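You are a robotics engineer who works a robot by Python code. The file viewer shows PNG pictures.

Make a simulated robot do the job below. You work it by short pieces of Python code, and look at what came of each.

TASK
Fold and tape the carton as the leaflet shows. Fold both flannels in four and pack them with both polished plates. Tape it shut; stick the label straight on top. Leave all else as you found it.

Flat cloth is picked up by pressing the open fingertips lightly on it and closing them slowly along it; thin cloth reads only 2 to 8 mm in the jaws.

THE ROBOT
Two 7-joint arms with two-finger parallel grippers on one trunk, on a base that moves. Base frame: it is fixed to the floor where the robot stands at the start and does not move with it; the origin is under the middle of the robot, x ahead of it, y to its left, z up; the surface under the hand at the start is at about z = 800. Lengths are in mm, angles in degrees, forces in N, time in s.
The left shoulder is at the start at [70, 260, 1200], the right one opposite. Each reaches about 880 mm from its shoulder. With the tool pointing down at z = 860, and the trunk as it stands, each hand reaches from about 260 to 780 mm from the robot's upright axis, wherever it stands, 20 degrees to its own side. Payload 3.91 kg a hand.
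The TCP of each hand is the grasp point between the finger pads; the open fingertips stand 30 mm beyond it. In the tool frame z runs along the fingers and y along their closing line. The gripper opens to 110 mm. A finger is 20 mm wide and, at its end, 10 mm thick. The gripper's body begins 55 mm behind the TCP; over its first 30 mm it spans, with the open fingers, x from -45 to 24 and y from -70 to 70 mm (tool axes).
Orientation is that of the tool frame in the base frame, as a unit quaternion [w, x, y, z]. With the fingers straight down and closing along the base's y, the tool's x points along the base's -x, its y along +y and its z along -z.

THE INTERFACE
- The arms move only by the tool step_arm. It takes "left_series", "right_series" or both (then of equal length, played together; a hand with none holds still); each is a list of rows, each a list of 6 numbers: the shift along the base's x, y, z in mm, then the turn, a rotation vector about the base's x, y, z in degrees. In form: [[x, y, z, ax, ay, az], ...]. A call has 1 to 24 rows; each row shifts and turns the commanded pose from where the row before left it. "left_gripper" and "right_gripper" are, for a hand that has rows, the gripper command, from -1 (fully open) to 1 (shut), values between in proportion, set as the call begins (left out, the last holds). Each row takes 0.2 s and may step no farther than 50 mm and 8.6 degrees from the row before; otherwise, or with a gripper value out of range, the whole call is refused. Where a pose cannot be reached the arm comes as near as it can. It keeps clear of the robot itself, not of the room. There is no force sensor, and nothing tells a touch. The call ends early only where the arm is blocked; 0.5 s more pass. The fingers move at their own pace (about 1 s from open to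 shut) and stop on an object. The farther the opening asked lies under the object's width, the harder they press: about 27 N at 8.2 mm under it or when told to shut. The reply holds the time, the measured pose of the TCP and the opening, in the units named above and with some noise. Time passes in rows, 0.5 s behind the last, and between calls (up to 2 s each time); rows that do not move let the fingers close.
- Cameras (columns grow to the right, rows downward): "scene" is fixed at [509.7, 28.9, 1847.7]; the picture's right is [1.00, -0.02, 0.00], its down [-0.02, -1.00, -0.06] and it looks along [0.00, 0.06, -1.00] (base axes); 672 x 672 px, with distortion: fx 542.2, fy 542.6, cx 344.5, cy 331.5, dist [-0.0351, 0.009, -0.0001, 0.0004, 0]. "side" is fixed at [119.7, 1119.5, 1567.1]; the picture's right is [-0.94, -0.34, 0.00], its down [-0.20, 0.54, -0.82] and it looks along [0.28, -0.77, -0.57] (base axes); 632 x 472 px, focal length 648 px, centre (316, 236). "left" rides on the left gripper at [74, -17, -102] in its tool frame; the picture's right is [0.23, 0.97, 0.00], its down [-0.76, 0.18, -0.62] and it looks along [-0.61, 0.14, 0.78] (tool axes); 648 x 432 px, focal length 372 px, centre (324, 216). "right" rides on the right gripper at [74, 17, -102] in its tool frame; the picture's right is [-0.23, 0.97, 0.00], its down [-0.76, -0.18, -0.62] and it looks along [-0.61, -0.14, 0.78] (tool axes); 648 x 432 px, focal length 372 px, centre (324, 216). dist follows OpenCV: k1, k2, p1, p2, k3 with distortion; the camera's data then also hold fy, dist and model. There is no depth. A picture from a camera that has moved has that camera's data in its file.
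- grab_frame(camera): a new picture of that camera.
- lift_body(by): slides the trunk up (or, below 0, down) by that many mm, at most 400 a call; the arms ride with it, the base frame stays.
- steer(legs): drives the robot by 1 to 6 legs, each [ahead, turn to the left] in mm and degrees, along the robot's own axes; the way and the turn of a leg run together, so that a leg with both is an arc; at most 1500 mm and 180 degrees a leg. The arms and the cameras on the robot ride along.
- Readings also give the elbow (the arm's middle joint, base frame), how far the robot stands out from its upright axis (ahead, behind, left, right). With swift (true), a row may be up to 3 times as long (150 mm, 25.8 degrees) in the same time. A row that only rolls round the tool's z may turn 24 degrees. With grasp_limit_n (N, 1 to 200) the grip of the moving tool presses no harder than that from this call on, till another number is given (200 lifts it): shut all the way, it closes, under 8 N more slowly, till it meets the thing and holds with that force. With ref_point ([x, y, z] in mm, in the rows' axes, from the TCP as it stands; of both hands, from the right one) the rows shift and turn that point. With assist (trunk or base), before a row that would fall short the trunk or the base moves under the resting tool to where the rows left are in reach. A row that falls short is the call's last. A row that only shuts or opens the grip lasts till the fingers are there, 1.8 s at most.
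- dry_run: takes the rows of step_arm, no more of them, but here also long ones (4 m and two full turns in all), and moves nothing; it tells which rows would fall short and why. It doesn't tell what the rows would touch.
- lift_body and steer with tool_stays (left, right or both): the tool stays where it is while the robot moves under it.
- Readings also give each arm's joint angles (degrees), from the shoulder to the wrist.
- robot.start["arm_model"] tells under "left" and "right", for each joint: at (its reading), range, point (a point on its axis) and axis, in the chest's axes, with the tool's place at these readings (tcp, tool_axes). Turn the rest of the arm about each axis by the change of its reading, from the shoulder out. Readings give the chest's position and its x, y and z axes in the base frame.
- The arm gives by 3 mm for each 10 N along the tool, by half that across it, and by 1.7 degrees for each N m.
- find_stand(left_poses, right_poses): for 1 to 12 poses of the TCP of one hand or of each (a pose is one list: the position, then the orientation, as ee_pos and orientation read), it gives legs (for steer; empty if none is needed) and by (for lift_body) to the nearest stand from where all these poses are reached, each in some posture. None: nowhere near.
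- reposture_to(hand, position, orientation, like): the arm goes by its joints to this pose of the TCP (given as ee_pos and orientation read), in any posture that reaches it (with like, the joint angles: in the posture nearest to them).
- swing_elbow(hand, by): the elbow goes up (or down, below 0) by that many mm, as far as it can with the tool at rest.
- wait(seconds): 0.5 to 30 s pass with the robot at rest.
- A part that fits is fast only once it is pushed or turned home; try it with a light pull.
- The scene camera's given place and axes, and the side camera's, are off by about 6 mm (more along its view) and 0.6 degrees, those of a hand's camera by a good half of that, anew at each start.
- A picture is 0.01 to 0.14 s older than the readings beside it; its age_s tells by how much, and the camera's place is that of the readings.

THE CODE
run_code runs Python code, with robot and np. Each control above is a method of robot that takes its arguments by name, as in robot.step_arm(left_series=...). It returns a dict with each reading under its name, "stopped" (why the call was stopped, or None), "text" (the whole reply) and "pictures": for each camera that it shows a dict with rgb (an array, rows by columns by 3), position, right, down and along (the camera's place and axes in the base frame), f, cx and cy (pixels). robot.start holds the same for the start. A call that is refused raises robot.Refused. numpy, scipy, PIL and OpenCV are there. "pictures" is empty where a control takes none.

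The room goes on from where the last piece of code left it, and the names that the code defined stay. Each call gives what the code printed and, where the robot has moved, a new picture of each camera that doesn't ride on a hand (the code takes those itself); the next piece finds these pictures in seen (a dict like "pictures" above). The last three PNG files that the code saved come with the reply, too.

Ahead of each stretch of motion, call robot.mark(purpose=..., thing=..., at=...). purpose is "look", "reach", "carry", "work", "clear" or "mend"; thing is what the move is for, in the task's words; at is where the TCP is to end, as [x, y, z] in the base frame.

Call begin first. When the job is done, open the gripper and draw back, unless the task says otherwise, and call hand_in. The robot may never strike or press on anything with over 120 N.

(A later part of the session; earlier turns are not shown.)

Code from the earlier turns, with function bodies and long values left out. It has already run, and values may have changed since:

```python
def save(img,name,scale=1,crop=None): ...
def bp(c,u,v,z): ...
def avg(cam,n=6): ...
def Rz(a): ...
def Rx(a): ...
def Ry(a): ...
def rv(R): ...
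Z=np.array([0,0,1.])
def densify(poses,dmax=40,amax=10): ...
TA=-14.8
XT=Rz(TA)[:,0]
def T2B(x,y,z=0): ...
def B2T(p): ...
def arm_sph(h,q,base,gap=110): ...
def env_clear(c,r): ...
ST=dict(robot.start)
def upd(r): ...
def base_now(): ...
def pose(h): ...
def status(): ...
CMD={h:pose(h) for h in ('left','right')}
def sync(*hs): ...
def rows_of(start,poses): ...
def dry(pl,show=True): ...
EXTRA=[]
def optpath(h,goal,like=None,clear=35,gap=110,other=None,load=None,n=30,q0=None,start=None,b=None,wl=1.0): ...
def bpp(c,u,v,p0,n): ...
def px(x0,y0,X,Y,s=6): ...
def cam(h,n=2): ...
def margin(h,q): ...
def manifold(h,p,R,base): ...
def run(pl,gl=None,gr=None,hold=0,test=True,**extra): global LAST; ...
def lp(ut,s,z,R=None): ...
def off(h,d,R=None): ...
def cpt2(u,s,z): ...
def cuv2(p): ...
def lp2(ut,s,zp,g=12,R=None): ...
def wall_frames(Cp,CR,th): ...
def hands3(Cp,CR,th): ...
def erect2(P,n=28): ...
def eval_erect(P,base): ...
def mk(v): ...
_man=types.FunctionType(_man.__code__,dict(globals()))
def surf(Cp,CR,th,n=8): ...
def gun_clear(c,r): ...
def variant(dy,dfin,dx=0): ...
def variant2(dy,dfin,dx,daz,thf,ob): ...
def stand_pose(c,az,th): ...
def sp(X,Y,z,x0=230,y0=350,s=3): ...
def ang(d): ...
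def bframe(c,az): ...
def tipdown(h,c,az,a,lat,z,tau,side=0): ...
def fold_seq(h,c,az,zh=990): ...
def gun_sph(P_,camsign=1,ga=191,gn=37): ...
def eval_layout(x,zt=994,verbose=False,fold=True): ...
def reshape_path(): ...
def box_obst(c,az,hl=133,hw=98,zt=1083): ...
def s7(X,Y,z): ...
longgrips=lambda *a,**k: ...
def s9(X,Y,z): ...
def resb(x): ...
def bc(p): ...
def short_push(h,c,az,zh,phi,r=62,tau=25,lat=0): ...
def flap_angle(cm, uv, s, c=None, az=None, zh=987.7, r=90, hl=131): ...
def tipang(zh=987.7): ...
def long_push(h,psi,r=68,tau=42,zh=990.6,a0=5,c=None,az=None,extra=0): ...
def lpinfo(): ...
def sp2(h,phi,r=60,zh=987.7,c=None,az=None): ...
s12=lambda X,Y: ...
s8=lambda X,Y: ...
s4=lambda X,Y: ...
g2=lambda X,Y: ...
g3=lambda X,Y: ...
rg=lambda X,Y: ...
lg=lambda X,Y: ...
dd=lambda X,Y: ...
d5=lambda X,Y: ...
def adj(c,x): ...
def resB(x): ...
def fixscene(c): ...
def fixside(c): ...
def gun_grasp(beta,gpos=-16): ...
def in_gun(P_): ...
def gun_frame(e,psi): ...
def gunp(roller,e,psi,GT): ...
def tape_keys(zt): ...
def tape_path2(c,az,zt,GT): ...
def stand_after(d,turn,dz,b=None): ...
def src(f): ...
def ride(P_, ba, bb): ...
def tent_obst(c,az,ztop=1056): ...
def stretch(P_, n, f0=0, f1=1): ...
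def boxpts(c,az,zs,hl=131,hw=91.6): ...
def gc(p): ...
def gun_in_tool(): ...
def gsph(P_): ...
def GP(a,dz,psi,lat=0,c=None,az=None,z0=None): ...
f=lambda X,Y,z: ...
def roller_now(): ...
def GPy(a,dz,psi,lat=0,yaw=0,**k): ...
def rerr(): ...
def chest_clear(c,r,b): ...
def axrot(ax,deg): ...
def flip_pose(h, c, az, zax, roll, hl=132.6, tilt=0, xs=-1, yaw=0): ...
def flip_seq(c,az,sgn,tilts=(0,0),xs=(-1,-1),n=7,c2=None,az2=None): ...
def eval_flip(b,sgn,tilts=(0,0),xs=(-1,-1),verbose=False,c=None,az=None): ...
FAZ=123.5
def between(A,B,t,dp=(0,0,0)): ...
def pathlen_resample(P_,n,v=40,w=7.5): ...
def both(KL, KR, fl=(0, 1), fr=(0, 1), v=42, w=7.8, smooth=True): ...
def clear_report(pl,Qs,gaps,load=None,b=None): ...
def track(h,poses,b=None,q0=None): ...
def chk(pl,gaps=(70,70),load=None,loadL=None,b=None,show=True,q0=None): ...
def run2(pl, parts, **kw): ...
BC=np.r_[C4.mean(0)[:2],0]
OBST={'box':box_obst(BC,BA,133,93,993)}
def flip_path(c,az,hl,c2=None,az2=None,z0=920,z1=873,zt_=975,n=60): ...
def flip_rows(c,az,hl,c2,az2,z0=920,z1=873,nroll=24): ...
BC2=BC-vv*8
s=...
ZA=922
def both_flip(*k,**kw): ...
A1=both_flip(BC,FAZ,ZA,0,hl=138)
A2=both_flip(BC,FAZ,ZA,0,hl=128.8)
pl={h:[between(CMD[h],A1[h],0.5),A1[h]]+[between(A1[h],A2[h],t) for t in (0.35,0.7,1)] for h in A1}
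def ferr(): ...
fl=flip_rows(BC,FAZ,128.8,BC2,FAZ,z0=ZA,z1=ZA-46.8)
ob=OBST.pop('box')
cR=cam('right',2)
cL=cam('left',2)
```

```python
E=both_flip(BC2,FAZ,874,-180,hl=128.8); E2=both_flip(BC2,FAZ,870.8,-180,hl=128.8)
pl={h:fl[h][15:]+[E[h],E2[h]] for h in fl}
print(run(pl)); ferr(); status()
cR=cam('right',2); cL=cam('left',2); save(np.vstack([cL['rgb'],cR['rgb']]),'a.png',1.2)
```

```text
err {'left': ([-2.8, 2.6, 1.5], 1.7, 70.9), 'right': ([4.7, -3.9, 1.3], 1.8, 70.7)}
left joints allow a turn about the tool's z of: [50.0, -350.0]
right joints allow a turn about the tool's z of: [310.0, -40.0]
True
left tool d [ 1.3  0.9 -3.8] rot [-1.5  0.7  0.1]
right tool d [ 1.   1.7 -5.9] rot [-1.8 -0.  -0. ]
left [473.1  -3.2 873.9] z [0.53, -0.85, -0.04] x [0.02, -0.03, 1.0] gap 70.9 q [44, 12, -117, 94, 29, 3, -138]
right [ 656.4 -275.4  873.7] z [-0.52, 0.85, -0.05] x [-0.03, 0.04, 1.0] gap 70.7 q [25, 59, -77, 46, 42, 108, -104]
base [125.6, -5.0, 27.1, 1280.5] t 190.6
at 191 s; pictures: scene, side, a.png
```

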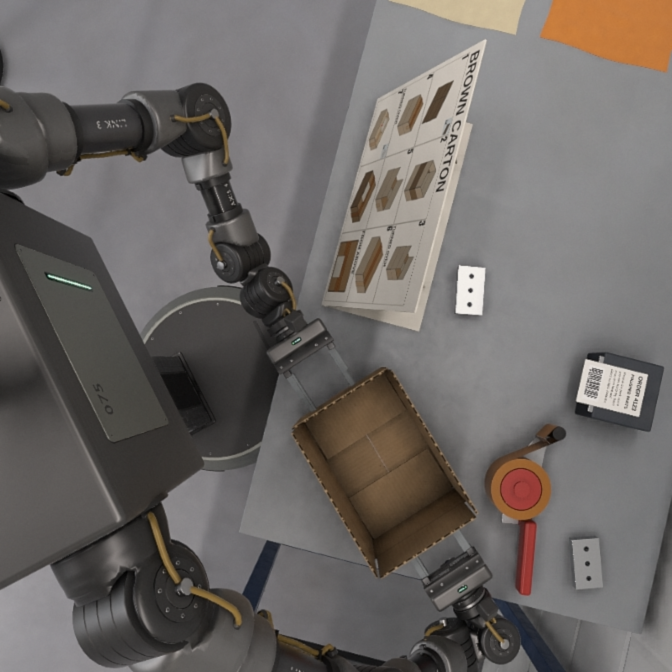

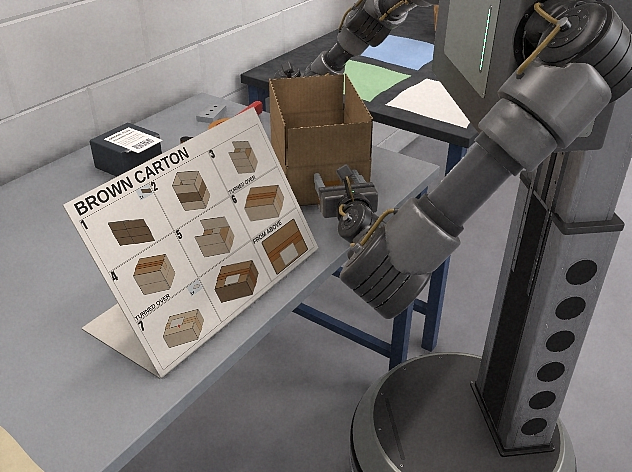

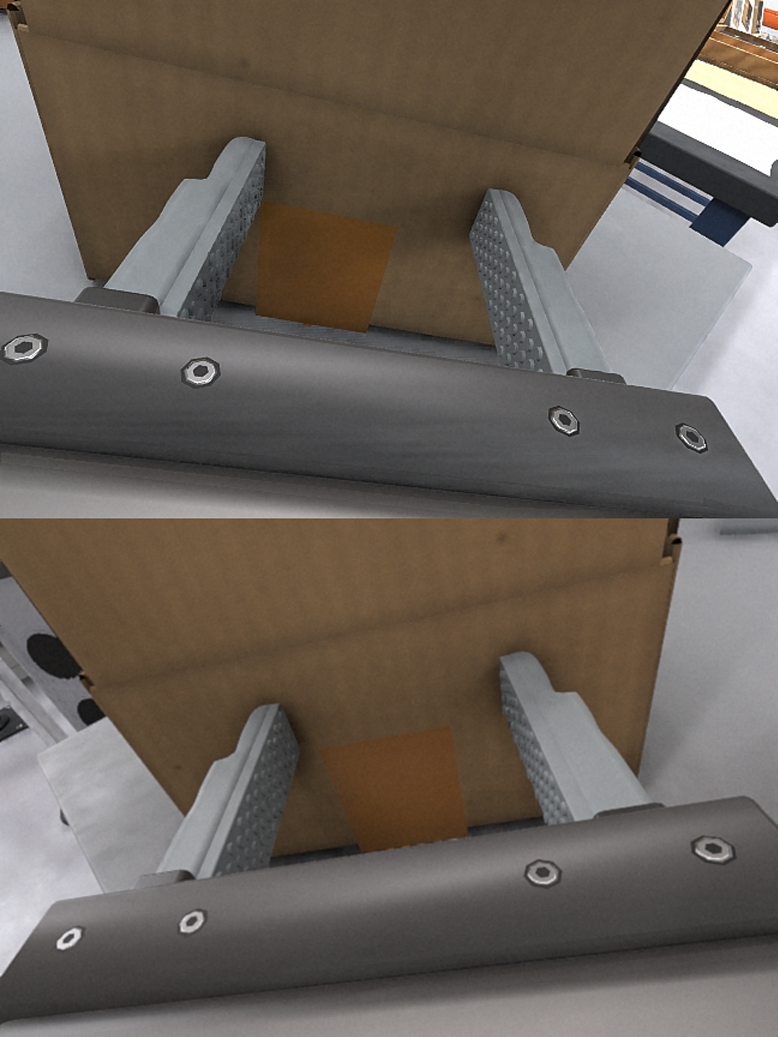

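```python
def cam_at(c,Pnow,Pnew):
    A=Pnew[1]@Pnow[1].T; d=dict(c); d['position']=Pnew[0]+A@(np.array(c['position'])-Pnow[0])
    for k in ('right','down','along'): d[k]=A@np.array(c[k])
    return d
Pold=GPy(141,1.4*0-65.8,84.6,1.4,-0.8,c=np.array([548.6,-133.6,0]),az=127.5)
co=cam_at(cR,pose('right'),Pold)
for nm,X,Y in [('corner',548,198),('near edge',778,35),('left edge',470,100),('cream a',527,110),('cream b',550,110),('cream c',565,168),('cream d',545,181)]:
    print(nm,B2T(bp(co,*px(0,0,X,Y,1.2),800)[None])[0].round())
for X,Y in [(585,180),(640,168),(778,122),(778,108),(625,150)]:
    print('leg',B2T(bpp(co,*px(0,0,X,Y,1.2),T2B(np.array([[395,0,0.]]))[0],XT)[None])[0].round())
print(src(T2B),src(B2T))
s=fixscene(avg('scene',5)); save(s,'a.png',3,(370,0,672,110))
for X,Y in [(392,2),(516,33),(523,2),(551,2),(541,38),(668,71),(672,45)]: print(B2T(bp(s,X,Y,802)[None])[0].round())
```

```text
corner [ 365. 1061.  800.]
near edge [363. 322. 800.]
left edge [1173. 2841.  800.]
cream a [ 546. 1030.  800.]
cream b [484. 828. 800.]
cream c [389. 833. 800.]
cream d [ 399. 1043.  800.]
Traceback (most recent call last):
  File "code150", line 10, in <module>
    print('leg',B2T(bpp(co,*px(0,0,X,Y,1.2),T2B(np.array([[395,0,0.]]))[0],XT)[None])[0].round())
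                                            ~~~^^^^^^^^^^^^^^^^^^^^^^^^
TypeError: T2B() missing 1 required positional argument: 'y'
at 191 s; pictures: none, as the robot has not moved
```

```python
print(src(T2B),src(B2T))
b=base_now()
def robo(x,y,z,R=None,b=None):
    b=b or base_now(); B=Rz(b[2]); return (B@np.array([x,y,0.])+[b[0],b[1],z],B@R)
def down(tilt=0,yaw=0): return Rz(yaw)@Ry(-tilt)@np.diag([-1.,1,-1])
print(down(20).round(2))
BC=BC2.copy(); BA=121.0; _,vv,ff=bframe(BC,BA)
OBST={'box':box_obst(BC,BA,135,96,995),'gun':gun_clear}; EXTRA[:]=list(OBST.values())+[lambda c,r:chest_clear(c[:28],r[:28],base_now())]
RDY={'left':robo(470,130,1150,down(25)),'right':robo(470,-130,1150,down(25))}
K={}
for h,like in (('left',[60,45,-70,110,-30,-60,70]),('right',[60,45,-70,110,-30,-60,70])):
    s0=flip_pose(h,BC2,FAZ,874,-180,hl=146,tilt=3); s1=flip_pose(h,BC2,FAZ,935,-180,hl=158,tilt=8)
    q,E=manifold(h,*RDY[h],b); m=margin(h,q); o=np.argsort(-m)[:1]; print(h,'best',q[o].round(),m[o].round(),E[o].round(), 'Emax',E[:,2].max().round())
    qs=track(h,[s0,s1])[0][-1]
    P2=optpath(h,RDY[h],like=q[o[0]],gap=70,clear=45,q0=qs,start=s1,n=13)
    print(np.array([np.r_[p,R[:,2]*100] for p,R in P2]).round())
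    K[h]=[s0,s1,P2[2],P2[5],P2[8],RDY[h]]
pl=both(K['left'],K['right']); Qs=chk(pl); dry(pl)
```

```text
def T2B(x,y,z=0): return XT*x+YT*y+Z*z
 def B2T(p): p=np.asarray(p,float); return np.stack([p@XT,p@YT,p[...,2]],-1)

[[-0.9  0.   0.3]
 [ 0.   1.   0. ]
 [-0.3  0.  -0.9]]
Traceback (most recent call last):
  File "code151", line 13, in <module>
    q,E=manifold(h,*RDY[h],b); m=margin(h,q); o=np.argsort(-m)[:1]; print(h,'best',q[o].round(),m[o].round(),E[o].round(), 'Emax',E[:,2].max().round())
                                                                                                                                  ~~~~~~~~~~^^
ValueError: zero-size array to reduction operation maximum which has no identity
at 191 s; pictures: none, as the robot has not moved
```

```python
b=base_now(); bh=(b[0],b[1],b[2],b[3]+145)
rel={h:flip_pose(h,BC2,FAZ,873,-180,hl=153,tilt=3) for h in ('left','right')}
pl0={h:[between(CMD[h],rel[h],t) for t in (0.25,0.6,1)] for h in rel}; Q0=chk(pl0); dry(pl0)
RDY={'left':robo(420,150,1075,down(20),b),'right':robo(420,-150,1075,down(20),b)}
K={}
for h in rel:
    s0=(rel[h][0]+Z*145,rel[h][1])
    q,E=manifold(h,*RDY[h],bh); m=margin(h,q); o=np.argsort(E[:,2]); print(h,[(q[i].round().astype(int).tolist(),round(m[i]),round(E[i,2])) for i in o[::max(1,len(o)//8)]])
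```

```text
n 3 {'Ltable': (29, 0), 'Lleaflet': (18, 2), 'Lbox': (-5, 0), 'Rtable': (29, 0), 'Rbox': (-5, 0), 'Rgun': (19, 0)} {'left': (29, [44, 15, -117, 98, 29, 2, -139]), 'right': (0, [27, 57, -76, 39, 36, 115, -108])}
every row is in reach
left []
right []
at 191 s; pictures: scene, side
```

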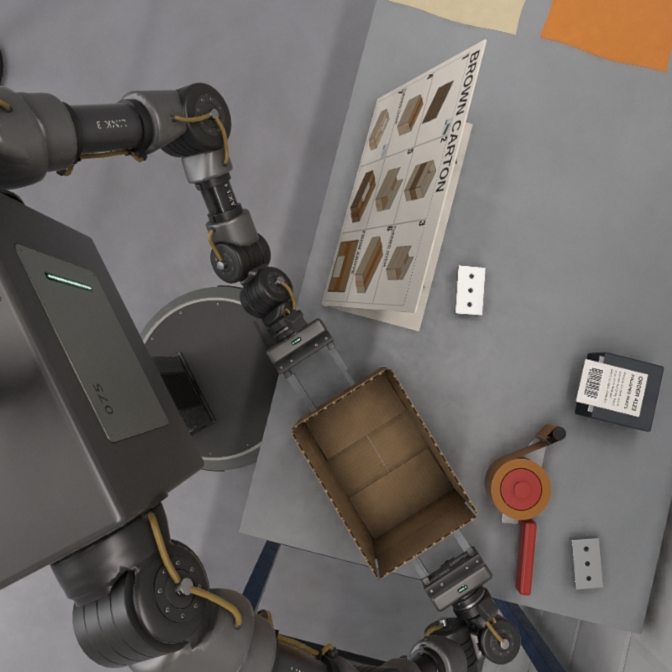

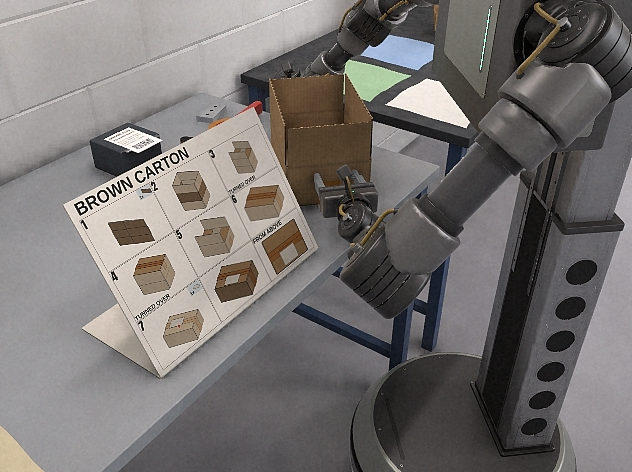

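```python
def downf(tilt=0,yaw=0): return Rz(yaw)@Ry(-tilt)@np.diag([1.,-1,-1])   # camera on the far side
for zc in (1200,1280):
  bb=(0,0,0,zc)
  for nm,Rf in (('camRobot',lambda t:down(t)),('camFar',lambda t:downf(t)),('camOut',lambda t:Ry(-t)@down(0,-90)),('camIn',lambda t:Ry(-t)@down(0,90))):
    row=[]
    for x,t in [(280,0),(400,0),(500,0),(600,0),(680,0),(740,0),(760,20),(820,35),(830,50)]:
        for z in (830,):
            q,E=manifold('left',np.array([x,120.,z]),Rf(t),bb)
            if len(q)==0: row.append('  -  '); continue
            m=np.minimum(margin('left',q),q[:,3]); i=m.argmax(); row.append('%d(J3 %d,J7 %d)'%(m[i],q[i,2],q[i,6]))
    print(zc,nm,row)
```

```text
1200 camRobot ['5(J3 -128,J7 -140)', '7(J3 -138,J7 -164)', '4(J3 -100,J7 167)', '18(J3 -116,J7 152)', '3(J3 -11,J7 70)', '  -  ', '6(J3 -30,J7 61)', '  -  ', '12(J3 -71,J7 80)']
1200 camFar ['5(J3 -128,J7 40)', '23(J3 -121,J7 12)', '22(J3 -118,J7 -6)', '19(J3 -120,J7 -25)', '3(J3 -11,J7 -109)', '  -  ', '6(J3 -30,J7 -118)', '  -  ', '12(J3 -71,J7 -99)']
1200 camOut ['4(J3 -113,J7 131)', '23(J3 -122,J7 102)', '24(J3 -121,J7 84)', '20(J3 -119,J7 64)', '2(J3 -9,J7 -20)', '  -  ', '6(J3 -32,J7 -26)', '  -  ', '12(J3 -71,J7 -9)']
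1200 camIn ['4(J3 -113,J7 -48)', '23(J3 -122,J7 -77)', '24(J3 -121,J7 -96)', '20(J3 -119,J7 -116)', '2(J3 -9,J7 160)', '  -  ', '6(J3 -32,J7 153)', '  -  ', '12(J3 -62,J7 160)']
1280 camRobot ['15(J3 -124,J7 -152)', '1(J3 -141,J7 -170)', '12(J3 -104,J7 160)', '17(J3 -110,J7 141)', '0(J3 -12,J7 44)', '  -  ', '  -  ', '  -  ', '  -  ']
1280 camFar ['15(J3 -124,J7 28)', '23(J3 -121,J7 3)', '26(J3 -120,J7 -13)', '17(J3 -110,J7 -38)', '0(J3 -12,J7 -136)', '  -  ', '  -  ', '  -  ', '  -  ']
1280 camOut ['8(J3 -117,J7 117)', '23(J3 -121,J7 93)', '26(J3 -120,J7 76)', '17(J3 -110,J7 51)', '0(J3 -11,J7 -48)', '  -  ', '  -  ', '  -  ', '  -  ']
1280 camIn ['8(J3 -117,J7 -62)', '23(J3 -121,J7 -86)', '26(J3 -120,J7 -103)', '17(J3 -110,J7 -128)', '0(J3 -11,J7 132)', '  -  ', '  -  ', '  -  ', '  -  ']
at 191 s; pictures: none, as the robot has not moved
```

```python
RDY={'left':robo(480,170,1125,downf(45),b),'right':robo(480,-170,1125,downf(45),b)}
K={};q0={h:Q0[h][-1] for h in Q0}
for h in rel:
    q,E=manifold(h,*RDY[h],bh); m=margin(h,q); o=np.argsort(E[:,2]); print(h,[(q[i].round().astype(int).tolist(),round(m[i]),round(E[i,2])) for i in o[::max(1,len(o)//6)]])
    s0=(rel[h][0]+Z*145,rel[h][1])
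    P2=optpath(h,RDY[h],like=[60,35,-100,110,40,-40,-50],gap=70,clear=45,q0=q0[h],start=s0,n=13,b=bh)
    print(np.array([np.r_[p,R[:,2]*100,R[:,0]*100] for p,R in P2]).round())
    K[h]=[P2[2],P2[5],P2[8],RDY[h]]
C_=dict(CMD)
for h in rel: CMD[h]=(rel[h][0]+Z*145,rel[h][1])
pl=both(K['left'],K['right']); Qs=chk(pl,b=bh,q0=q0)
CMD.update(C_)
```

```text
left [([7, 0, -8, 134, -42, -98, -132], 10, 1054), ([75, 30, -128, 134, 71, -98, -128], 10, 1322)]
[[ 466.   43. 1026.   63.  -77.  -12.   10.   -7.   99.]
 [ 470.   72. 1034.   70.  -69.  -18.   17.   -9.   98.]
 [ 474.  101. 1041.   76.  -60.  -25.   24.   -9.   97.]
 [ 479.  130. 1048.   80.  -51.  -31.   31.   -8.   95.]
 [ 483.  159. 1054.   83.  -41.  -37.   38.   -7.   92.]
 [ 486.  188. 1061.   85.  -31.  -44.   45.   -4.   89.]
 [ 488.  217. 1068.   85.  -20.  -49.   50.   -1.   86.]
 [ 489.  247. 1077.   83.   -9.  -55.   55.    4.   83.]
 [ 489.  277. 1086.   80.    2.  -60.   59.   10.   80.]
 [ 487.  307. 1097.   76.   13.  -64.   62.   16.   77.]
 [ 482.  337. 1110.   70.   23.  -67.   63.   24.   74.]
 [ 475.  365. 1125.   63.   32.  -71.   63.   32.   71.]]
right [([7, 0, -8, 134, -42, -98, -132], 10, 1054), ([75, 30, -128, 134, 71, -98, -128], 10, 1322)]
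[[ 680. -266. 1045.  -46.   89.   -7.   -2.    6.  100.]
 [ 683. -236. 1062.  -34.   94.   -7.   -0.    7.  100.]
 [ 680. -203. 1073.  -21.   98.   -5.    4.    6.  100.]
 [ 677. -168. 1082.   -5.  100.   -4.    8.    4.  100.]
 [ 676. -134. 1090.   12.   99.   -3.   13.    2.   99.]
 [ 678. -102. 1096.   29.   95.   -5.   19.   -1.   98.]
 [ 681.  -72. 1099.   45.   89.  -10.   25.   -2.   97.]
 [ 684.  -44. 1100.   57.   80.  -19.   33.   -1.   94.]
 [ 681.  -16. 1099.   64.   70.  -31.   42.    2.   91.]
 [ 672.   11. 1100.   67.   59.  -45.   50.    9.   86.]
 [ 655.   38. 1107.   66.   47.  -59.   58.   19.   79.]
 [ 630.   62. 1125.   63.   32.  -71.   63.   32.   71.]]
n 17 {'Lleaflet': (52, 3), 'Lbox': (29, 0), 'Rleaflet': (27, 16), 'Rbox': (27, 0)} {'left': (10, [64, 35, -110, 134, 54, -98, -128]), 'right': (6, [61, 36, -106, 134, 52, -98, -128])}
at 191 s; pictures: none, as the robot has not moved
```

```python
RDY={'left':robo(610,190,1165,downf(62),b),'right':robo(610,-190,1165,downf(62),b)}
K={}
for h in rel:
    q,E=manifold(h,*RDY[h],bh); m=margin(h,q); o=np.argsort(E[:,2]); print(h,[(q[i].round().astype(int).tolist(),round(m[i]),round(E[i,2])) for i in o[::max(1,len(o)//6)]])
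    s0=(rel[h][0]+Z*145,rel[h][1])
    K[h]=[between(s0,RDY[h],0.25,(0,0,38) if h=='right' else (-25,10,35)),between(s0,RDY[h],0.6,(0,0,35) if h=='right' else (-25,0,35)),RDY[h]]
for h in rel: CMD[h]=(rel[h][0]+Z*145,rel[h][1])
pl=both(K['left'],K['right']); Qs=chk(pl,b=bh,q0=q0)
CMD.update(C_)
bb=bh
for t in np.linspace(0,50,8):
    bb=(bh[0],bh[1],bh[2]+t,bh[3]); print([round(env_clear(*arm_sph(h,Qs[h][-1],bb,70))['leaflet']) for h in Qs],end=' ')
```

```text
left [([18, -3, -22, 116, 49, -68, 147], 6, 1077), ([30, 23, -49, 116, 45, -74, -172], 0, 1124), ([39, 33, -61, 117, 23, -77, -136], 27, 1180), ([51, 39, -69, 117, -11, -77, -96], 27, 1237), ([68, 38, -84, 116, -40, -75, -56], 28, 1309), ([88, 32, -109, 116, -51, -71, -24], 28, 1401), ([107, 13, -143, 116, -45, -65, 7], 4, 1513)]
right [([18, -3, -22, 116, 49, -68, 147], 6, 1077), ([30, 23, -49, 116, 45, -74, -172], 0, 1124), ([39, 33, -61, 117, 23, -77, -136], 27, 1180), ([51, 39, -69, 117, -11, -77, -96], 27, 1237), ([68, 38, -84, 116, -40, -75, -56], 28, 1309), ([88, 32, -109, 116, -51, -71, -24], 28, 1401), ([107, 13, -143, 116, -45, -65, 7], 4, 1513)]
n 14 {'Lbox': (37, 0), 'Rbox': (29, 0)} {'left': (13, [46, 37, -65, 117, 4, -77, -113]), 'right': (1, [74, 37, -92, 116, -45, -74, -45])}
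[99, 94] [155, 84] [220, 76] [288, 74] [358, 71] [428, 106] [499, 167] [558, 184]
at 191 s; pictures: none, as the robot has not moved
```

```python
robot.mark(purpose='clear',thing='carton',at=[float(x) for x in rel['right'][0]+Z*145])
ok=run(pl0)
if ok:
    r=upd(robot.lift_body(by=143)); sync(); status()
    cB_L=cam('left',3); cB_R=cam('right',3); sE=fixscene(avg('scene',6))
    pl=both(K['left'],K['right']); Qs=chk(pl); dry(pl)
    save(np.vstack([cB_L['rgb'],cB_R['rgb']]),'a.png',1.2); save(sE,'b.png',4,(270,350,510,600))
```

```text
err {'left': ([0.5, 0.2, -0.5], 0.5, 70.5), 'right': ([0.5, 0.2, -0.9], 0.3, 69.9)}
left joints allow a turn about the tool's z of: [40.0, -350.0]
right joints allow a turn about the tool's z of: [310.0, -30.0]
left [ 464.2   13.9 1016.3] z [0.55, -0.83, -0.05] x [0.02, -0.05, 1.0] gap 70.5 q [45, 14, -118, 97, 30, 2, -139]
right [ 665.7 -291.6 1015.9] z [-0.55, 0.84, -0.05] x [-0.03, 0.04, 1.0] gap 69.9 q [28, 58, -79, 40, 34, 113, -111]
base [126.0, -5.4, 27.1, 1423.2] t 193.9
n 14 {'Lbox': (34, 0), 'Rbox': (26, 0)} {'left': (13, [45, 37, -64, 117, 1, -77, -112]), 'right': (8, [71, 38, -87, 116, -45, -75, -48])}
every row is in reach
at 194 s; pictures: scene, side, a.png, b.png
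```

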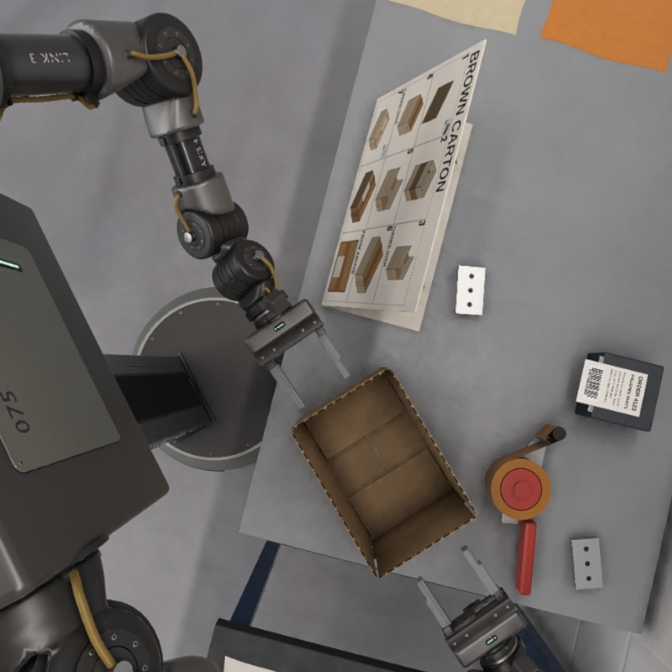

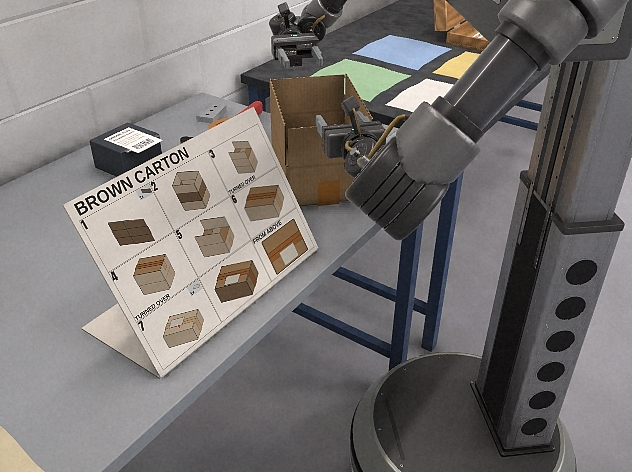

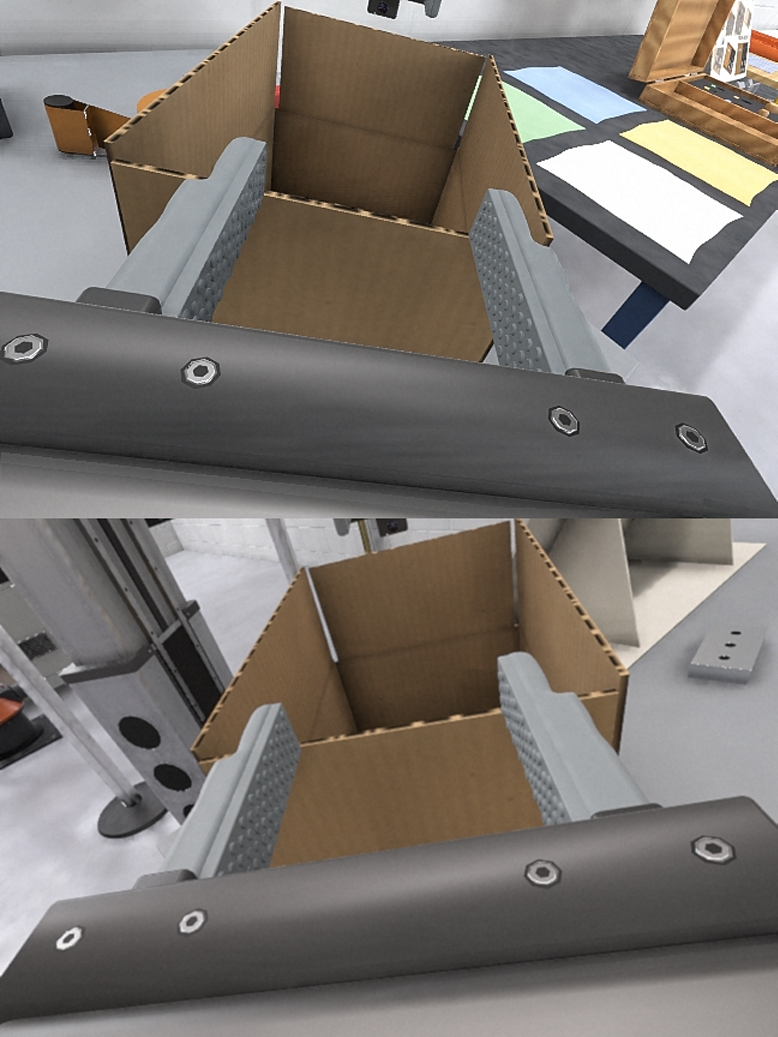

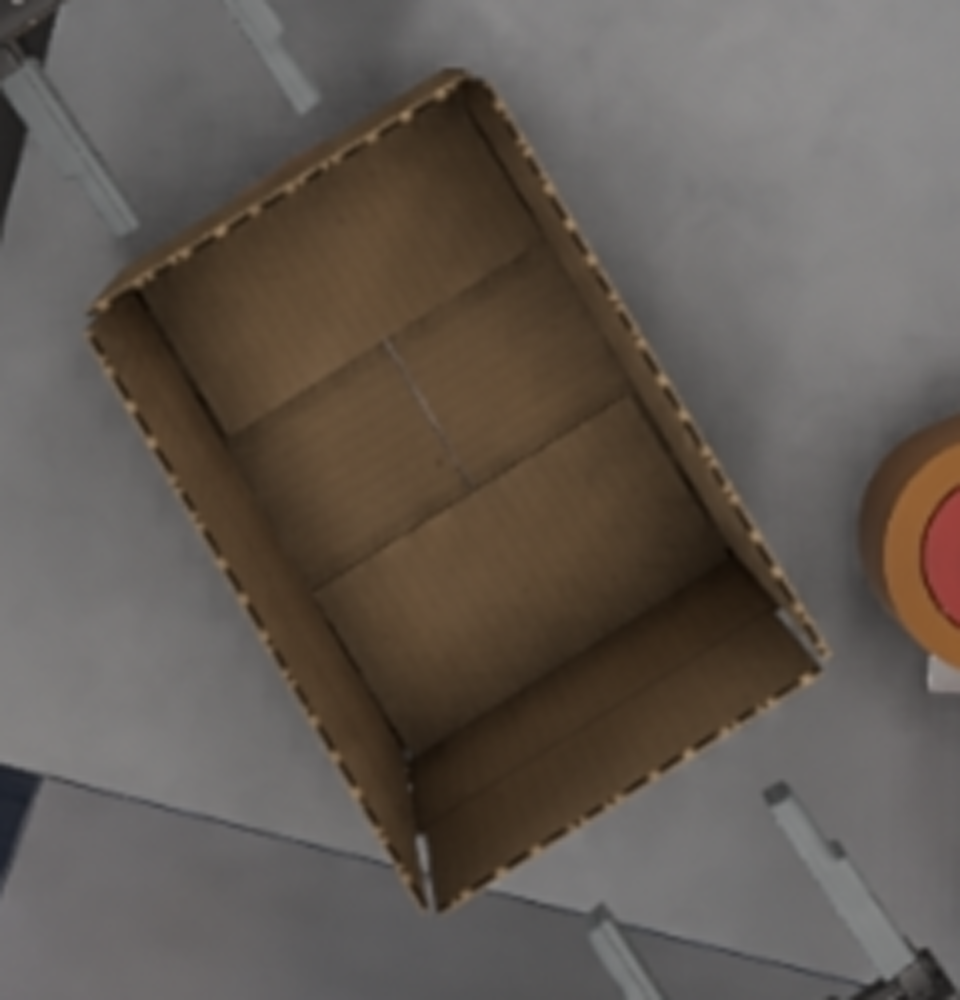

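```python
robot.mark(purpose='reach',thing='flannels',at=[800.,950.,900.])
if run(pl):
    status(); b=base_now()
    print([round(min(env_clear(*arm_sph(h,np.array(ST[h+'_joint angles']),(b[0],b[1],b[2]+t,b[3]),70))['leaflet'] for t in np.linspace(0,53,12))) for h in ('left','right')])
    cL0=cam('left',2); cR0=cam('right',2)
    r=upd(robot.steer(legs=[[0,53],[380,0]])); sync(); status()
    cL=cam('left',3); cR=cam('right',3); save(cL,'a.png',1.5); save(cR,'b.png',1.5)
```

```text
err {'left': ([-0.1, 0.4, 1.5], 0.3, 70.5), 'right': ([-0.5, -0.4, 2.0], 0.6, 69.9)}
left joints allow a turn about the tool's z of: [180.0, -200.0]
right joints allow a turn about the tool's z of: [310.0, -180.0]
left [ 581.9  442.5 1166.5] z [0.79, 0.4, -0.47] x [0.41, 0.22, 0.88] gap 70.5 q [44, 37, -64, 117, 5, -77, -115]
right [ 754.7  103.5 1167. ] z [0.78, 0.41, -0.47] x [0.42, 0.22, 0.88] gap 69.9 q [69, 38, -84, 117, -43, -74, -52]
base [125.5, -5.6, 27.1, 1423.3] t 197.4
[101, 73]
STOPPED stopped in leg 1: the robot was blocked (the scanner: something stands in the base's way); the commanded pose is now the measured one
left [ 529.5  489.7 1165.8] z [0.74, 0.49, -0.47] x [0.39, 0.26, 0.88] gap 70.5 q [44, 37, -64, 118, 5, -77, -116]
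right [ 739.1  172.4 1166.4] z [0.73, 0.49, -0.47] x [0.39, 0.26, 0.88] gap 69.9 q [69, 38, -84, 117, -43, -74, -52]
base [125.5, -5.2, 33.4, 1423.2] t 200.5
at 201 s; pictures: scene, side, a.png, b.png
```

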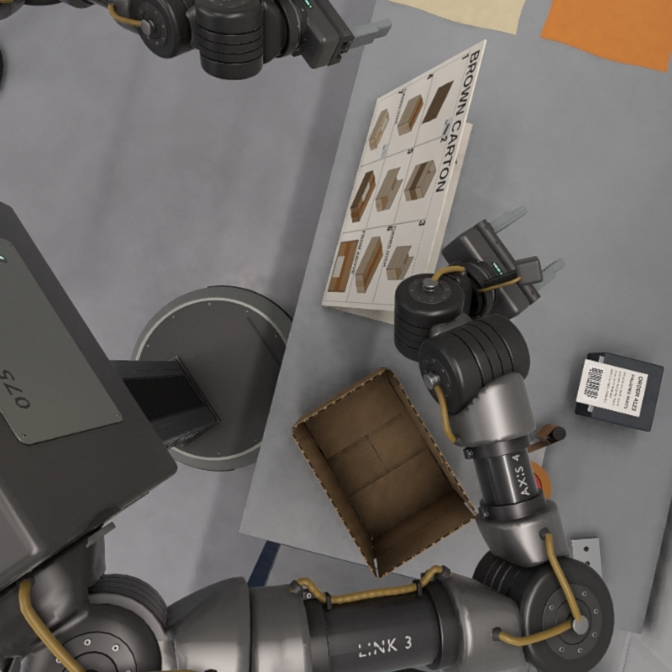

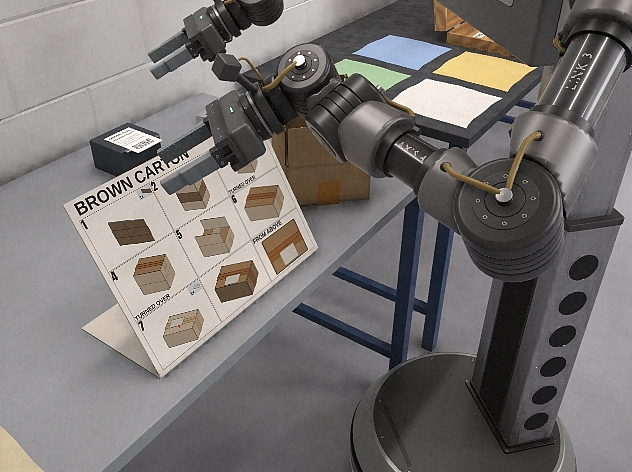

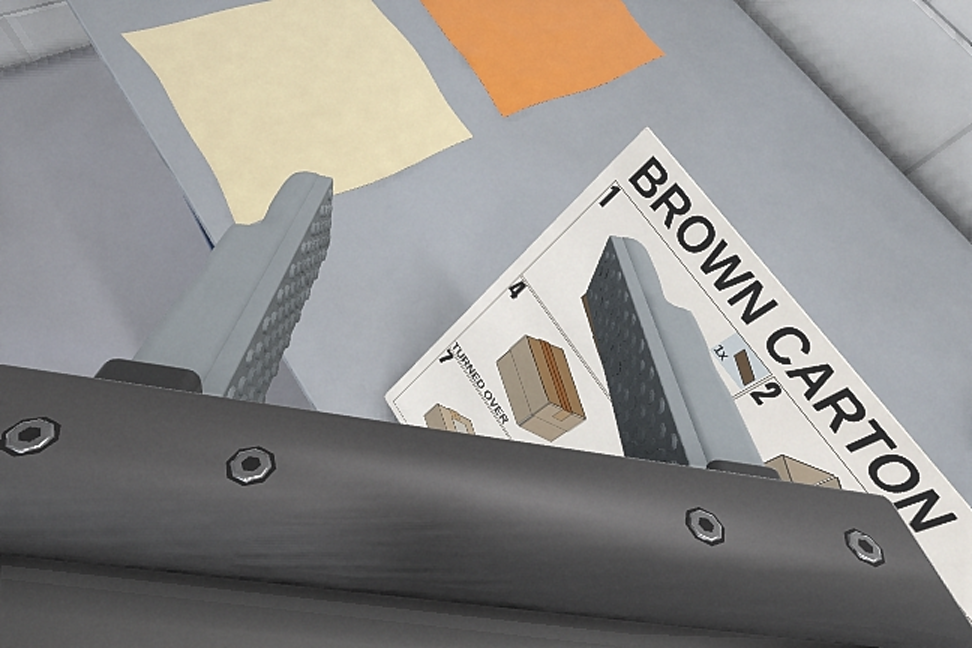

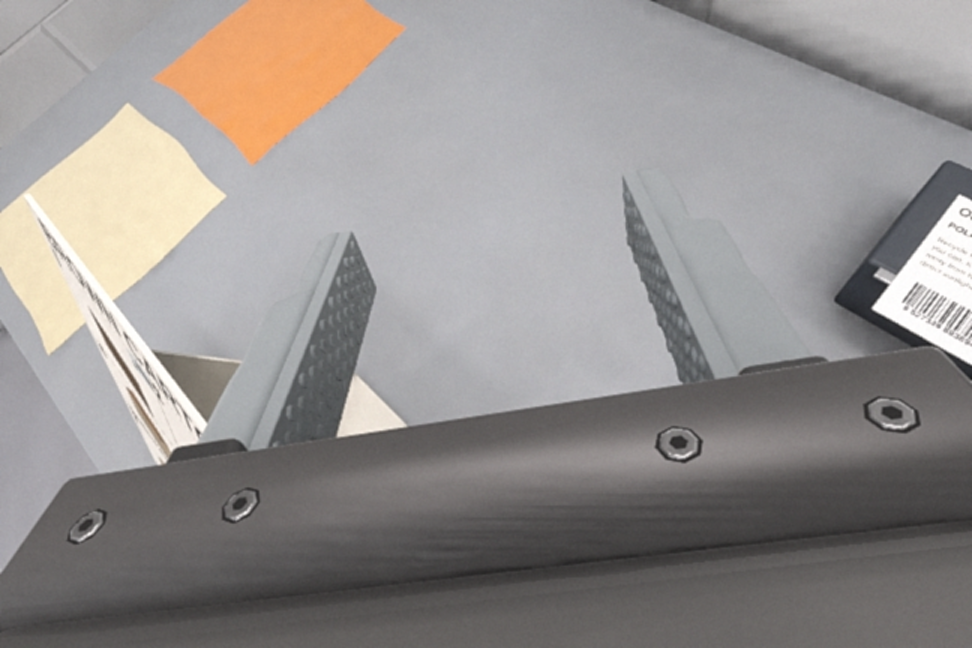

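```python
T=lambda c,X,Y,z=801.5: B2T(bp(c,*px(0,0,X,Y,1.5),z)).round().tolist()
print('cream L',[T(cL,*p) for p in [(122,33),(472,136)]],'R',[T(cR,*p) for p in [(129,102),(227,196),(49,354)]])
print('orange L',[T(cL,*p) for p in [(505,117),(664,55)]],'R',[T(cR,*p) for p in [(153,78),(254,166),(405,30)]])
print('table left edge',[T(cR,*p,800) for p in [(0,150),(75,75),(150,0)]],'far edge',[T(cR,*p,800) for p in [(650,0),(972,127)]],'near',[T(cL,*p,800) for p in [(70,0),(215,245)]])
print('floor/wall',[T(cL,*p,0) for p in [(0,72),(90,55)]])
print('leg',[B2T(bpp(cL,*px(0,0,*p,1.5),T2B(395,0),XT)).round() for p in [(212,246),(185,195),(160,150)]])
print('base',B2T(np.array([125.5,-5.2,0])), ST['stands out'])
im=np.clip(cL['rgb'].astype(float)*1.3,0,255).astype(np.uint8); save(im,'a.png',5,(0,0,180,190))
s=fixscene(avg('scene',4)); save(s,'b.png',4,(110,260,330,600))
```

```text
cream L [[403.0, 1144.0, 802.0], [658.0, 877.0, 802.0]] R [[666.0, 1130.0, 802.0], [659.0, 870.0, 802.0], [398.0, 882.0, 802.0]]
orange L [[708.0, 883.0, 802.0], [967.0, 875.0, 802.0]] R [[713.0, 1135.0, 802.0], [707.0, 876.0, 802.0], [963.0, 867.0, 802.0]]
table left edge [[498.0, 1244.0, 800.0], [645.0, 1265.0, 800.0], [803.0, 1287.0, 800.0]] far edge [[1146.0, 633.0, 800.0], [1149.0, 287.0, 800.0]] near [[377.0, 1205.0, 800.0], [372.0, 879.0, 800.0]]
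floor/wall [[202.0, 2075.0, 0.0], [406.0, 2051.0, 0.0]]
leg [array([ 395., 1159.,  357.]), array([ 395., 1202.,  453.]), array([ 395., 1252.,  506.])]
base [122.7  27.    0. ] [640.0, 280.0, 540.0, 540.0]
at 201 s; pictures: a.png, b.png
```

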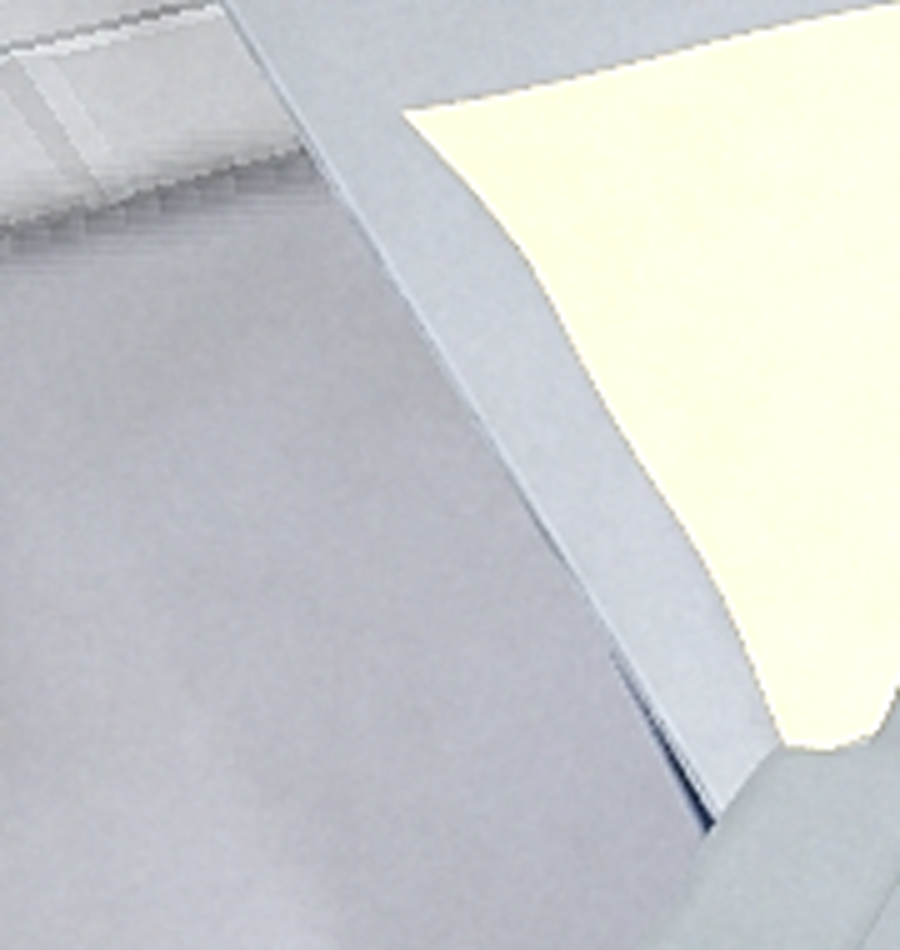

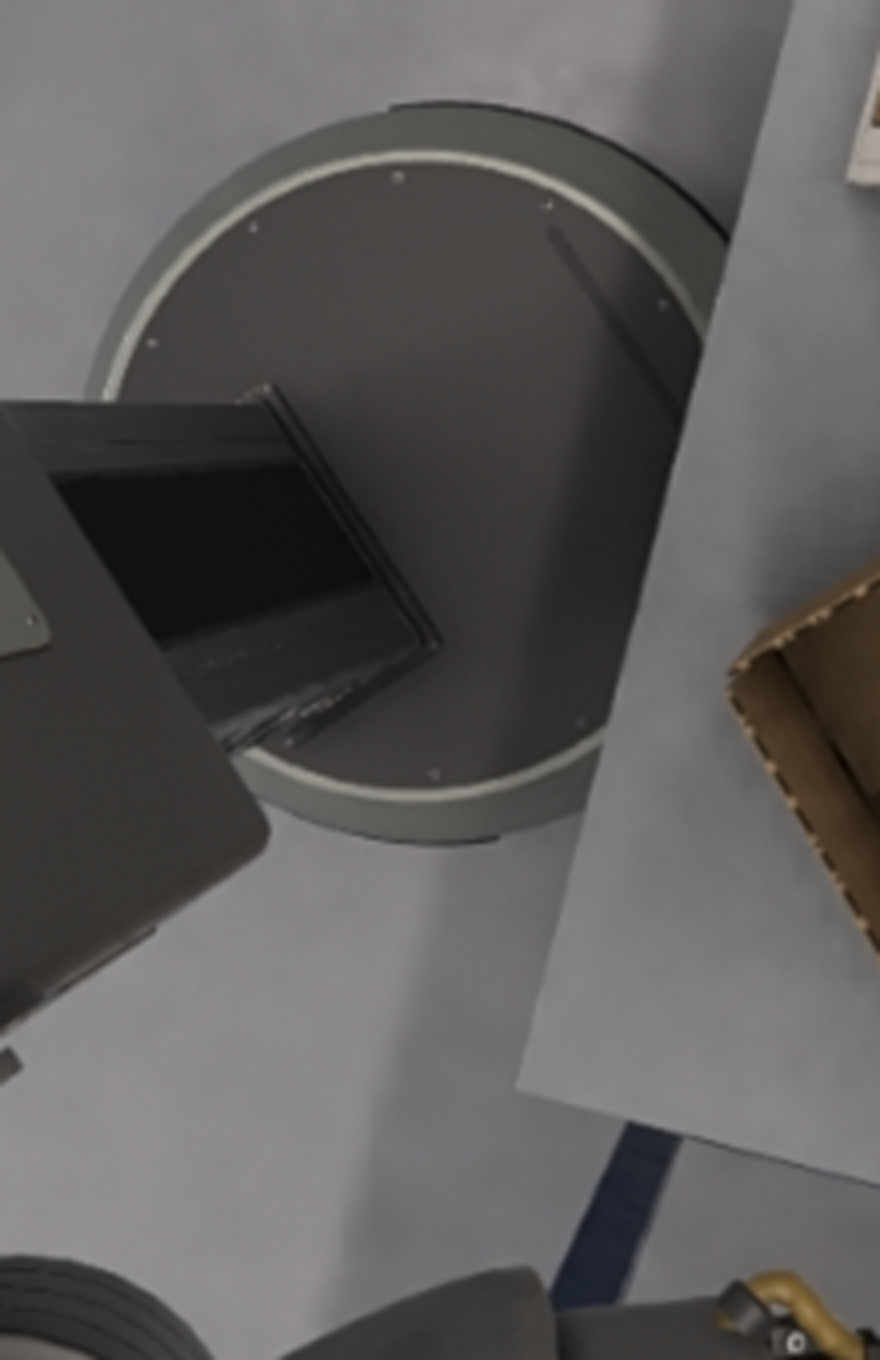

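```python
CRE=np.array([[400,881],[660,875],[666,1135],[403,1144.]]); ORA=np.array([[708,880],[965,872],[972,1130],[713,1135.]])  # near-right, far-right, far-left, near-left (table frame)
LEG2=np.array([395,1205.])
def tstand(xt,yt,h,z): p=T2B(xt,yt); return (p[0],p[1],h+TA,z)
print(TA)
def Rt(tilt=0,yaw=0,roll=0): return Rz(TA)@Ry(-tilt)@Rx(roll)@down(0,yaw)   # table-aligned; tilt>0 fingers point away; yaw -90: camera left, +90: camera right, 180: camera far
def fold1(F,h,tilt_end,n=5):
    a,bb_=(F[3],F[2]) if h=='left' else (F[0],F[1]); s=-1 if h=='left' else 1; out=[]
    for t in np.linspace(0,1,n):
        p=a+(bb_-a)*(0.05+0.9*t)+[0,s*25]; out.append((T2B(p[0],p[1],831+90*np.sin(np.pi*t)),Rt(tilt_end*t,-90 if h=='left' else 90)))
    return out
def evalposes(h,P_,b):
    ms=[]
    for x in P_:
        q,E=manifold(h,*x,b); q=q[q[:,2]<-60] if len(q) else q
        ms.append(round(np.minimum(margin(h,q),q[:,3]-10).max()) if len(q) else -1)
    return ms
for zc in (1220,1280):
  for S in [(60,790,20),(70,830,15),(50,900,8),(40,980,0)]:
    b=tstand(*S,zc); print('cream',zc,S,[evalposes(h,fold1(CRE,h,20),b) for h in ('left','right')])
  for S in [(300,860,22),(290,870,15),(260,890,15),(230,920,15)]:
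    b=tstand(*S,zc); print('orange',zc,S,round(np.linalg.norm(LEG2-S[:2])),[evalposes(h,fold1(ORA,h,30),b) for h in ('left','right')],evalposes('right',[(T2B(905,885,831),Rt(0,180)),(T2B(905,1120,840),Rt(20,180)),(T2B(905,1005,831),Rt(0,180)),(T2B(905,1005,831),Rt(15,180))],b),evalposes('left',[(T2B(595,1010,831),Rt(0,180))],b))
```

```text
-14.8
cream 1220 (60, 790, 20) [[21, 25, 27, 29, 27], [9, 12, 13, 16, 17]]
cream 1220 (70, 830, 15) [[23, 21, 24, 26, 32], [6, 10, 14, 15, 17]]
cream 1220 (50, 900, 8) [[20, 23, 23, 26, 30], [13, 14, 17, 19, 20]]
cream 1220 (40, 980, 0) [[20, 19, 20, 24, 29], [17, 17, 22, 22, 22]]
orange 1220 (300, 860, 22) 358 [[21, 19, 17, 15, 6], [20, 22, 21, 21, 24]] [24, -1, 12, 16] [7]
orange 1220 (290, 870, 15) 351 [[25, 25, 26, 24, 20], [21, 21, 23, 22, 26]] [24, -1, -1, 5] [7]
orange 1220 (260, 890, 15) 343 [[23, 21, 20, 18, 9], [24, 21, 22, 23, 29]] [23, -1, -1, 7] [10]
orange 1220 (230, 920, 15) 329 [[16, 15, 12, 5, -1], [24, 23, 23, 24, 31]] [23, -1, -1, 11] [6]
cream 1280 (60, 790, 20) [[22, 25, 27, 29, 25], [9, 12, 13, 16, 19]]
cream 1280 (70, 830, 15) [[21, 24, 24, 29, 32], [9, 9, 14, 16, 18]]
cream 1280 (50, 900, 8) [[24, 21, 24, 28, 31], [14, 15, 17, 18, 21]]
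cream 1280 (40, 980, 0) [[23, 24, 23, 26, 30], [17, 19, 20, 21, 23]]
orange 1280 (300, 860, 22) 358 [[20, 19, 18, 13, 1], [21, 22, 21, 20, 28]] [27, -1, 7, 16] [10]
orange 1280 (290, 870, 15) 351 [[25, 25, 25, 25, 16], [21, 22, 22, 23, 28]] [22, -1, -1, 3] [13]
orange 1280 (260, 890, 15) 343 [[22, 22, 20, 16, 2], [24, 23, 22, 25, 31]] [22, -1, -1, 5] [11]
orange 1280 (230, 920, 15) 329 [[15, 14, 11, 3, -1], [25, 22, 22, 27, 35]] [22, -1, -1, 8] [7]
at 201 s; pictures: none, as the robot has not moved
```

```python
def PT(x,y,z=831,tilt=0,yaw=180,roll=0): return (T2B(x,y,z),Rt(tilt,yaw,roll))
for zc in (1230,1280,1330):
  for S in [(110,960,0),(120,940,4),(105,1000,0),(135,950,0)]:
    b=tstand(*S,zc)
    L=[PT(655,1110,yaw=-90),PT(530,1112,920,yaw=-90),PT(412,1115,835,-5,-90),PT(720,1110,yaw=-90),PT(570,1110,yaw=-90),PT(690,1110,920,10,-90),PT(812,1108,835,25,-90)]
    R_=[PT(650,900,yaw=90),PT(530,902,920,yaw=90),PT(410,905,835,-5,90),PT(715,905,yaw=90),PT(565,905,yaw=90),PT(685,902,920,10,90),PT(808,898,835,25,90)]
    print(zc,S,round(np.linalg.norm(LEG2-S[:2])),evalposes('left',L,b),evalposes('right',R_,b),'f2 L',evalposes('left',[PT(468,1138),PT(465,895),PT(467,1010),PT(755,1128,tilt=10),PT(752,890,tilt=20),PT(753,1003,tilt=10)],b),'f2 R',evalposes('right',[PT(465,885),PT(468,1130),PT(467,1010),PT(752,880,tilt=10),PT(755,1120,tilt=20),PT(753,1003,tilt=10)],b))
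```

```text
1230 (110, 960, 0) 376 [25, 22, -1, 23, 24, 25, 29] [16, 17, 10, 6, 18, 17, 13] f2 L [16, -1, 14, 27, -1, 5] f2 R [14, -1, -1, 14, -1, -1]
1230 (120, 940, 4) 382 [23, 22, -1, 19, 22, 24, 26] [19, 18, 6, 13, 19, 20, 20] f2 L [18, -1, 12, 25, -1, 1] f2 R [17, -1, -1, 20, -1, -1]
1230 (105, 1000, 0) 355 [23, 25, 8, 15, 25, 24, 22] [21, 24, 9, 13, 24, 23, 21] f2 L [19, -1, 7, 21, -1, -1] f2 R [21, -1, 5, 20, -1, -1]
1230 (135, 950, 0) 364 [25, 16, 7, 25, 23, 25, 32] [15, 14, 0, 9, 16, 17, 15] f2 L [-1, -1, 13, 27, -1, 12] f2 R [12, -1, -1, 16, -1, -1]
1280 (110, 960, 0) 376 [26, 24, 16, 21, 24, 25, 28] [15, 18, 14, 1, 17, 17, 11] f2 L [23, -1, 15, 26, -1, 2] f2 R [17, -1, -1, 11, -1, -1]
1280 (120, 940, 4) 382 [26, 24, 13, 17, 24, 24, 23] [18, 16, 10, 11, 20, 20, 18] f2 L [22, -1, 13, 23, -1, -1] f2 R [18, -1, -1, 18, -1, -1]
1280 (105, 1000, 0) 355 [22, 22, 22, 12, 24, 25, 19] [21, 24, 19, 10, 23, 23, 18] f2 L [23, -1, 9, 19, -1, -1] f2 R [20, -1, 5, 18, -1, -1]
1280 (135, 950, 0) 364 [24, 20, 1, 26, 24, 26, 33] [15, 16, 8, 6, 16, 16, 14] f2 L [15, -1, 14, 29, -1, 10] f2 R [15, -1, -1, 14, -1, -1]
1330 (110, 960, 0) 376 [27, 23, 23, 16, 25, 26, 23] [13, 18, 15, -1, 18, 17, 5] f2 L [25, -1, 16, 24, -1, -1] f2 R [20, -1, 0, 6, -1, -1]
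1330 (120, 940, 4) 382 [25, 24, 22, 11, 26, 28, 18] [18, 19, 14, 6, 20, 19, 15] f2 L [25, -1, 15, 19, -1, -1] f2 R [17, -1, 2, 15, -1, -1]
1330 (105, 1000, 0) 355 [21, 23, 22, 5, 26, 25, 13] [20, 24, 18, 3, 24, 22, 13] f2 L [24, -1, 10, 15, -1, -1] f2 R [24, -1, 7, 14, -1, -1]
1330 (135, 950, 0) 364 [27, 17, 15, 24, 27, 27, 31] [14, 16, 12, 1, 16, 16, 10] f2 L [21, 2, 16, 30, -1, 6] f2 R [17, -1, 1, 11, -1, -1]
at 201 s; pictures: none, as the robot has not moved
```

```python
b=base_now()
def dry_to(h,*goals):
    P_=densify([CMD[h]]+list(goals),150,25)[1:]
    r=robot.dry_run(**{h+'_series':rows_of(CMD[h],P_)}); return r['text'][:230]
zz=b[3]-450
for x,y,ro in [(400,60,0),(400,110,0),(400,150,0),(600,60,0),(600,110,0),(400,110,15),(600,110,15)]:
    R=Rx(ro)@down(0,180)
    g=robo(x,y,zz,R); q,E=_man('right',*g,b)
    print(x,y,ro,'J2max',q[:,1].max().round() if len(q) else None,(q[np.minimum(q[:,1]+23,margin('right',q+[0,30,0,0,0,0,0])).argmax()].round().tolist() if len(q) else None),dry_to('right',robo(480,-150,zz,R),g))
```

```text
400 60 0 J2max -9.0 [75.0, -11.0, -110.0, 83.0, -71.0, -12.0, 5.0] every row is in reach
400 110 0 J2max -17.0 [21.0, -17.0, -55.0, 81.0, 26.0, -109.0, -148.0] every row is in reach
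400 150 0 J2max -23.0 [22.0, -23.0, -54.0, 73.0, 22.0, -105.0, -144.0] right hand would fall short: row 6 (row 6: the arm would meet the other arm; short by 34.0 mm and 0.0 degrees; no clear posture reaches the last pose from here; it does with the tool turned by [13.0, 8.0, 0.0] degrees about the ba
600 60 0 J2max -21.0 [53.0, -21.0, -22.0, 26.0, -36.0, -80.0, -115.0] right hand would fall short: row 5 (row 5: joint 2, 3 at its end (1 is at the shoulder); short by 22.0 mm and 0.0 degrees; the last pose is in reach with the trunk moved by -150.0 mm; with assist the robot looks for a place from w
600 110 0 J2max None None right hand would fall short: row 5 (row 5: joint 2 at its end (1 is at the shoulder); short by 64.0 mm and 0.0 degrees; no clear posture reaches the last pose from here; it does with the base 100.0 mm ahead and 0.0 to the left and
400 110 15 J2max -5.0 [65.0, -6.0, -96.0, 83.0, -67.0, -23.0, -8.0] every row is in reach
600 110 15 J2max -22.0 [56.0, -22.0, -17.0, 18.0, -38.0, -65.0, -116.0] right hand would fall short: row 5 (row 5: joint 2 at its end (1 is at the shoulder); short by 8.0 mm and 0.0 degrees; the last pose is in reach with the trunk moved by -100.0 mm; with assist the robot looks for a place from which
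at 201 s; pictures: scene, side
```

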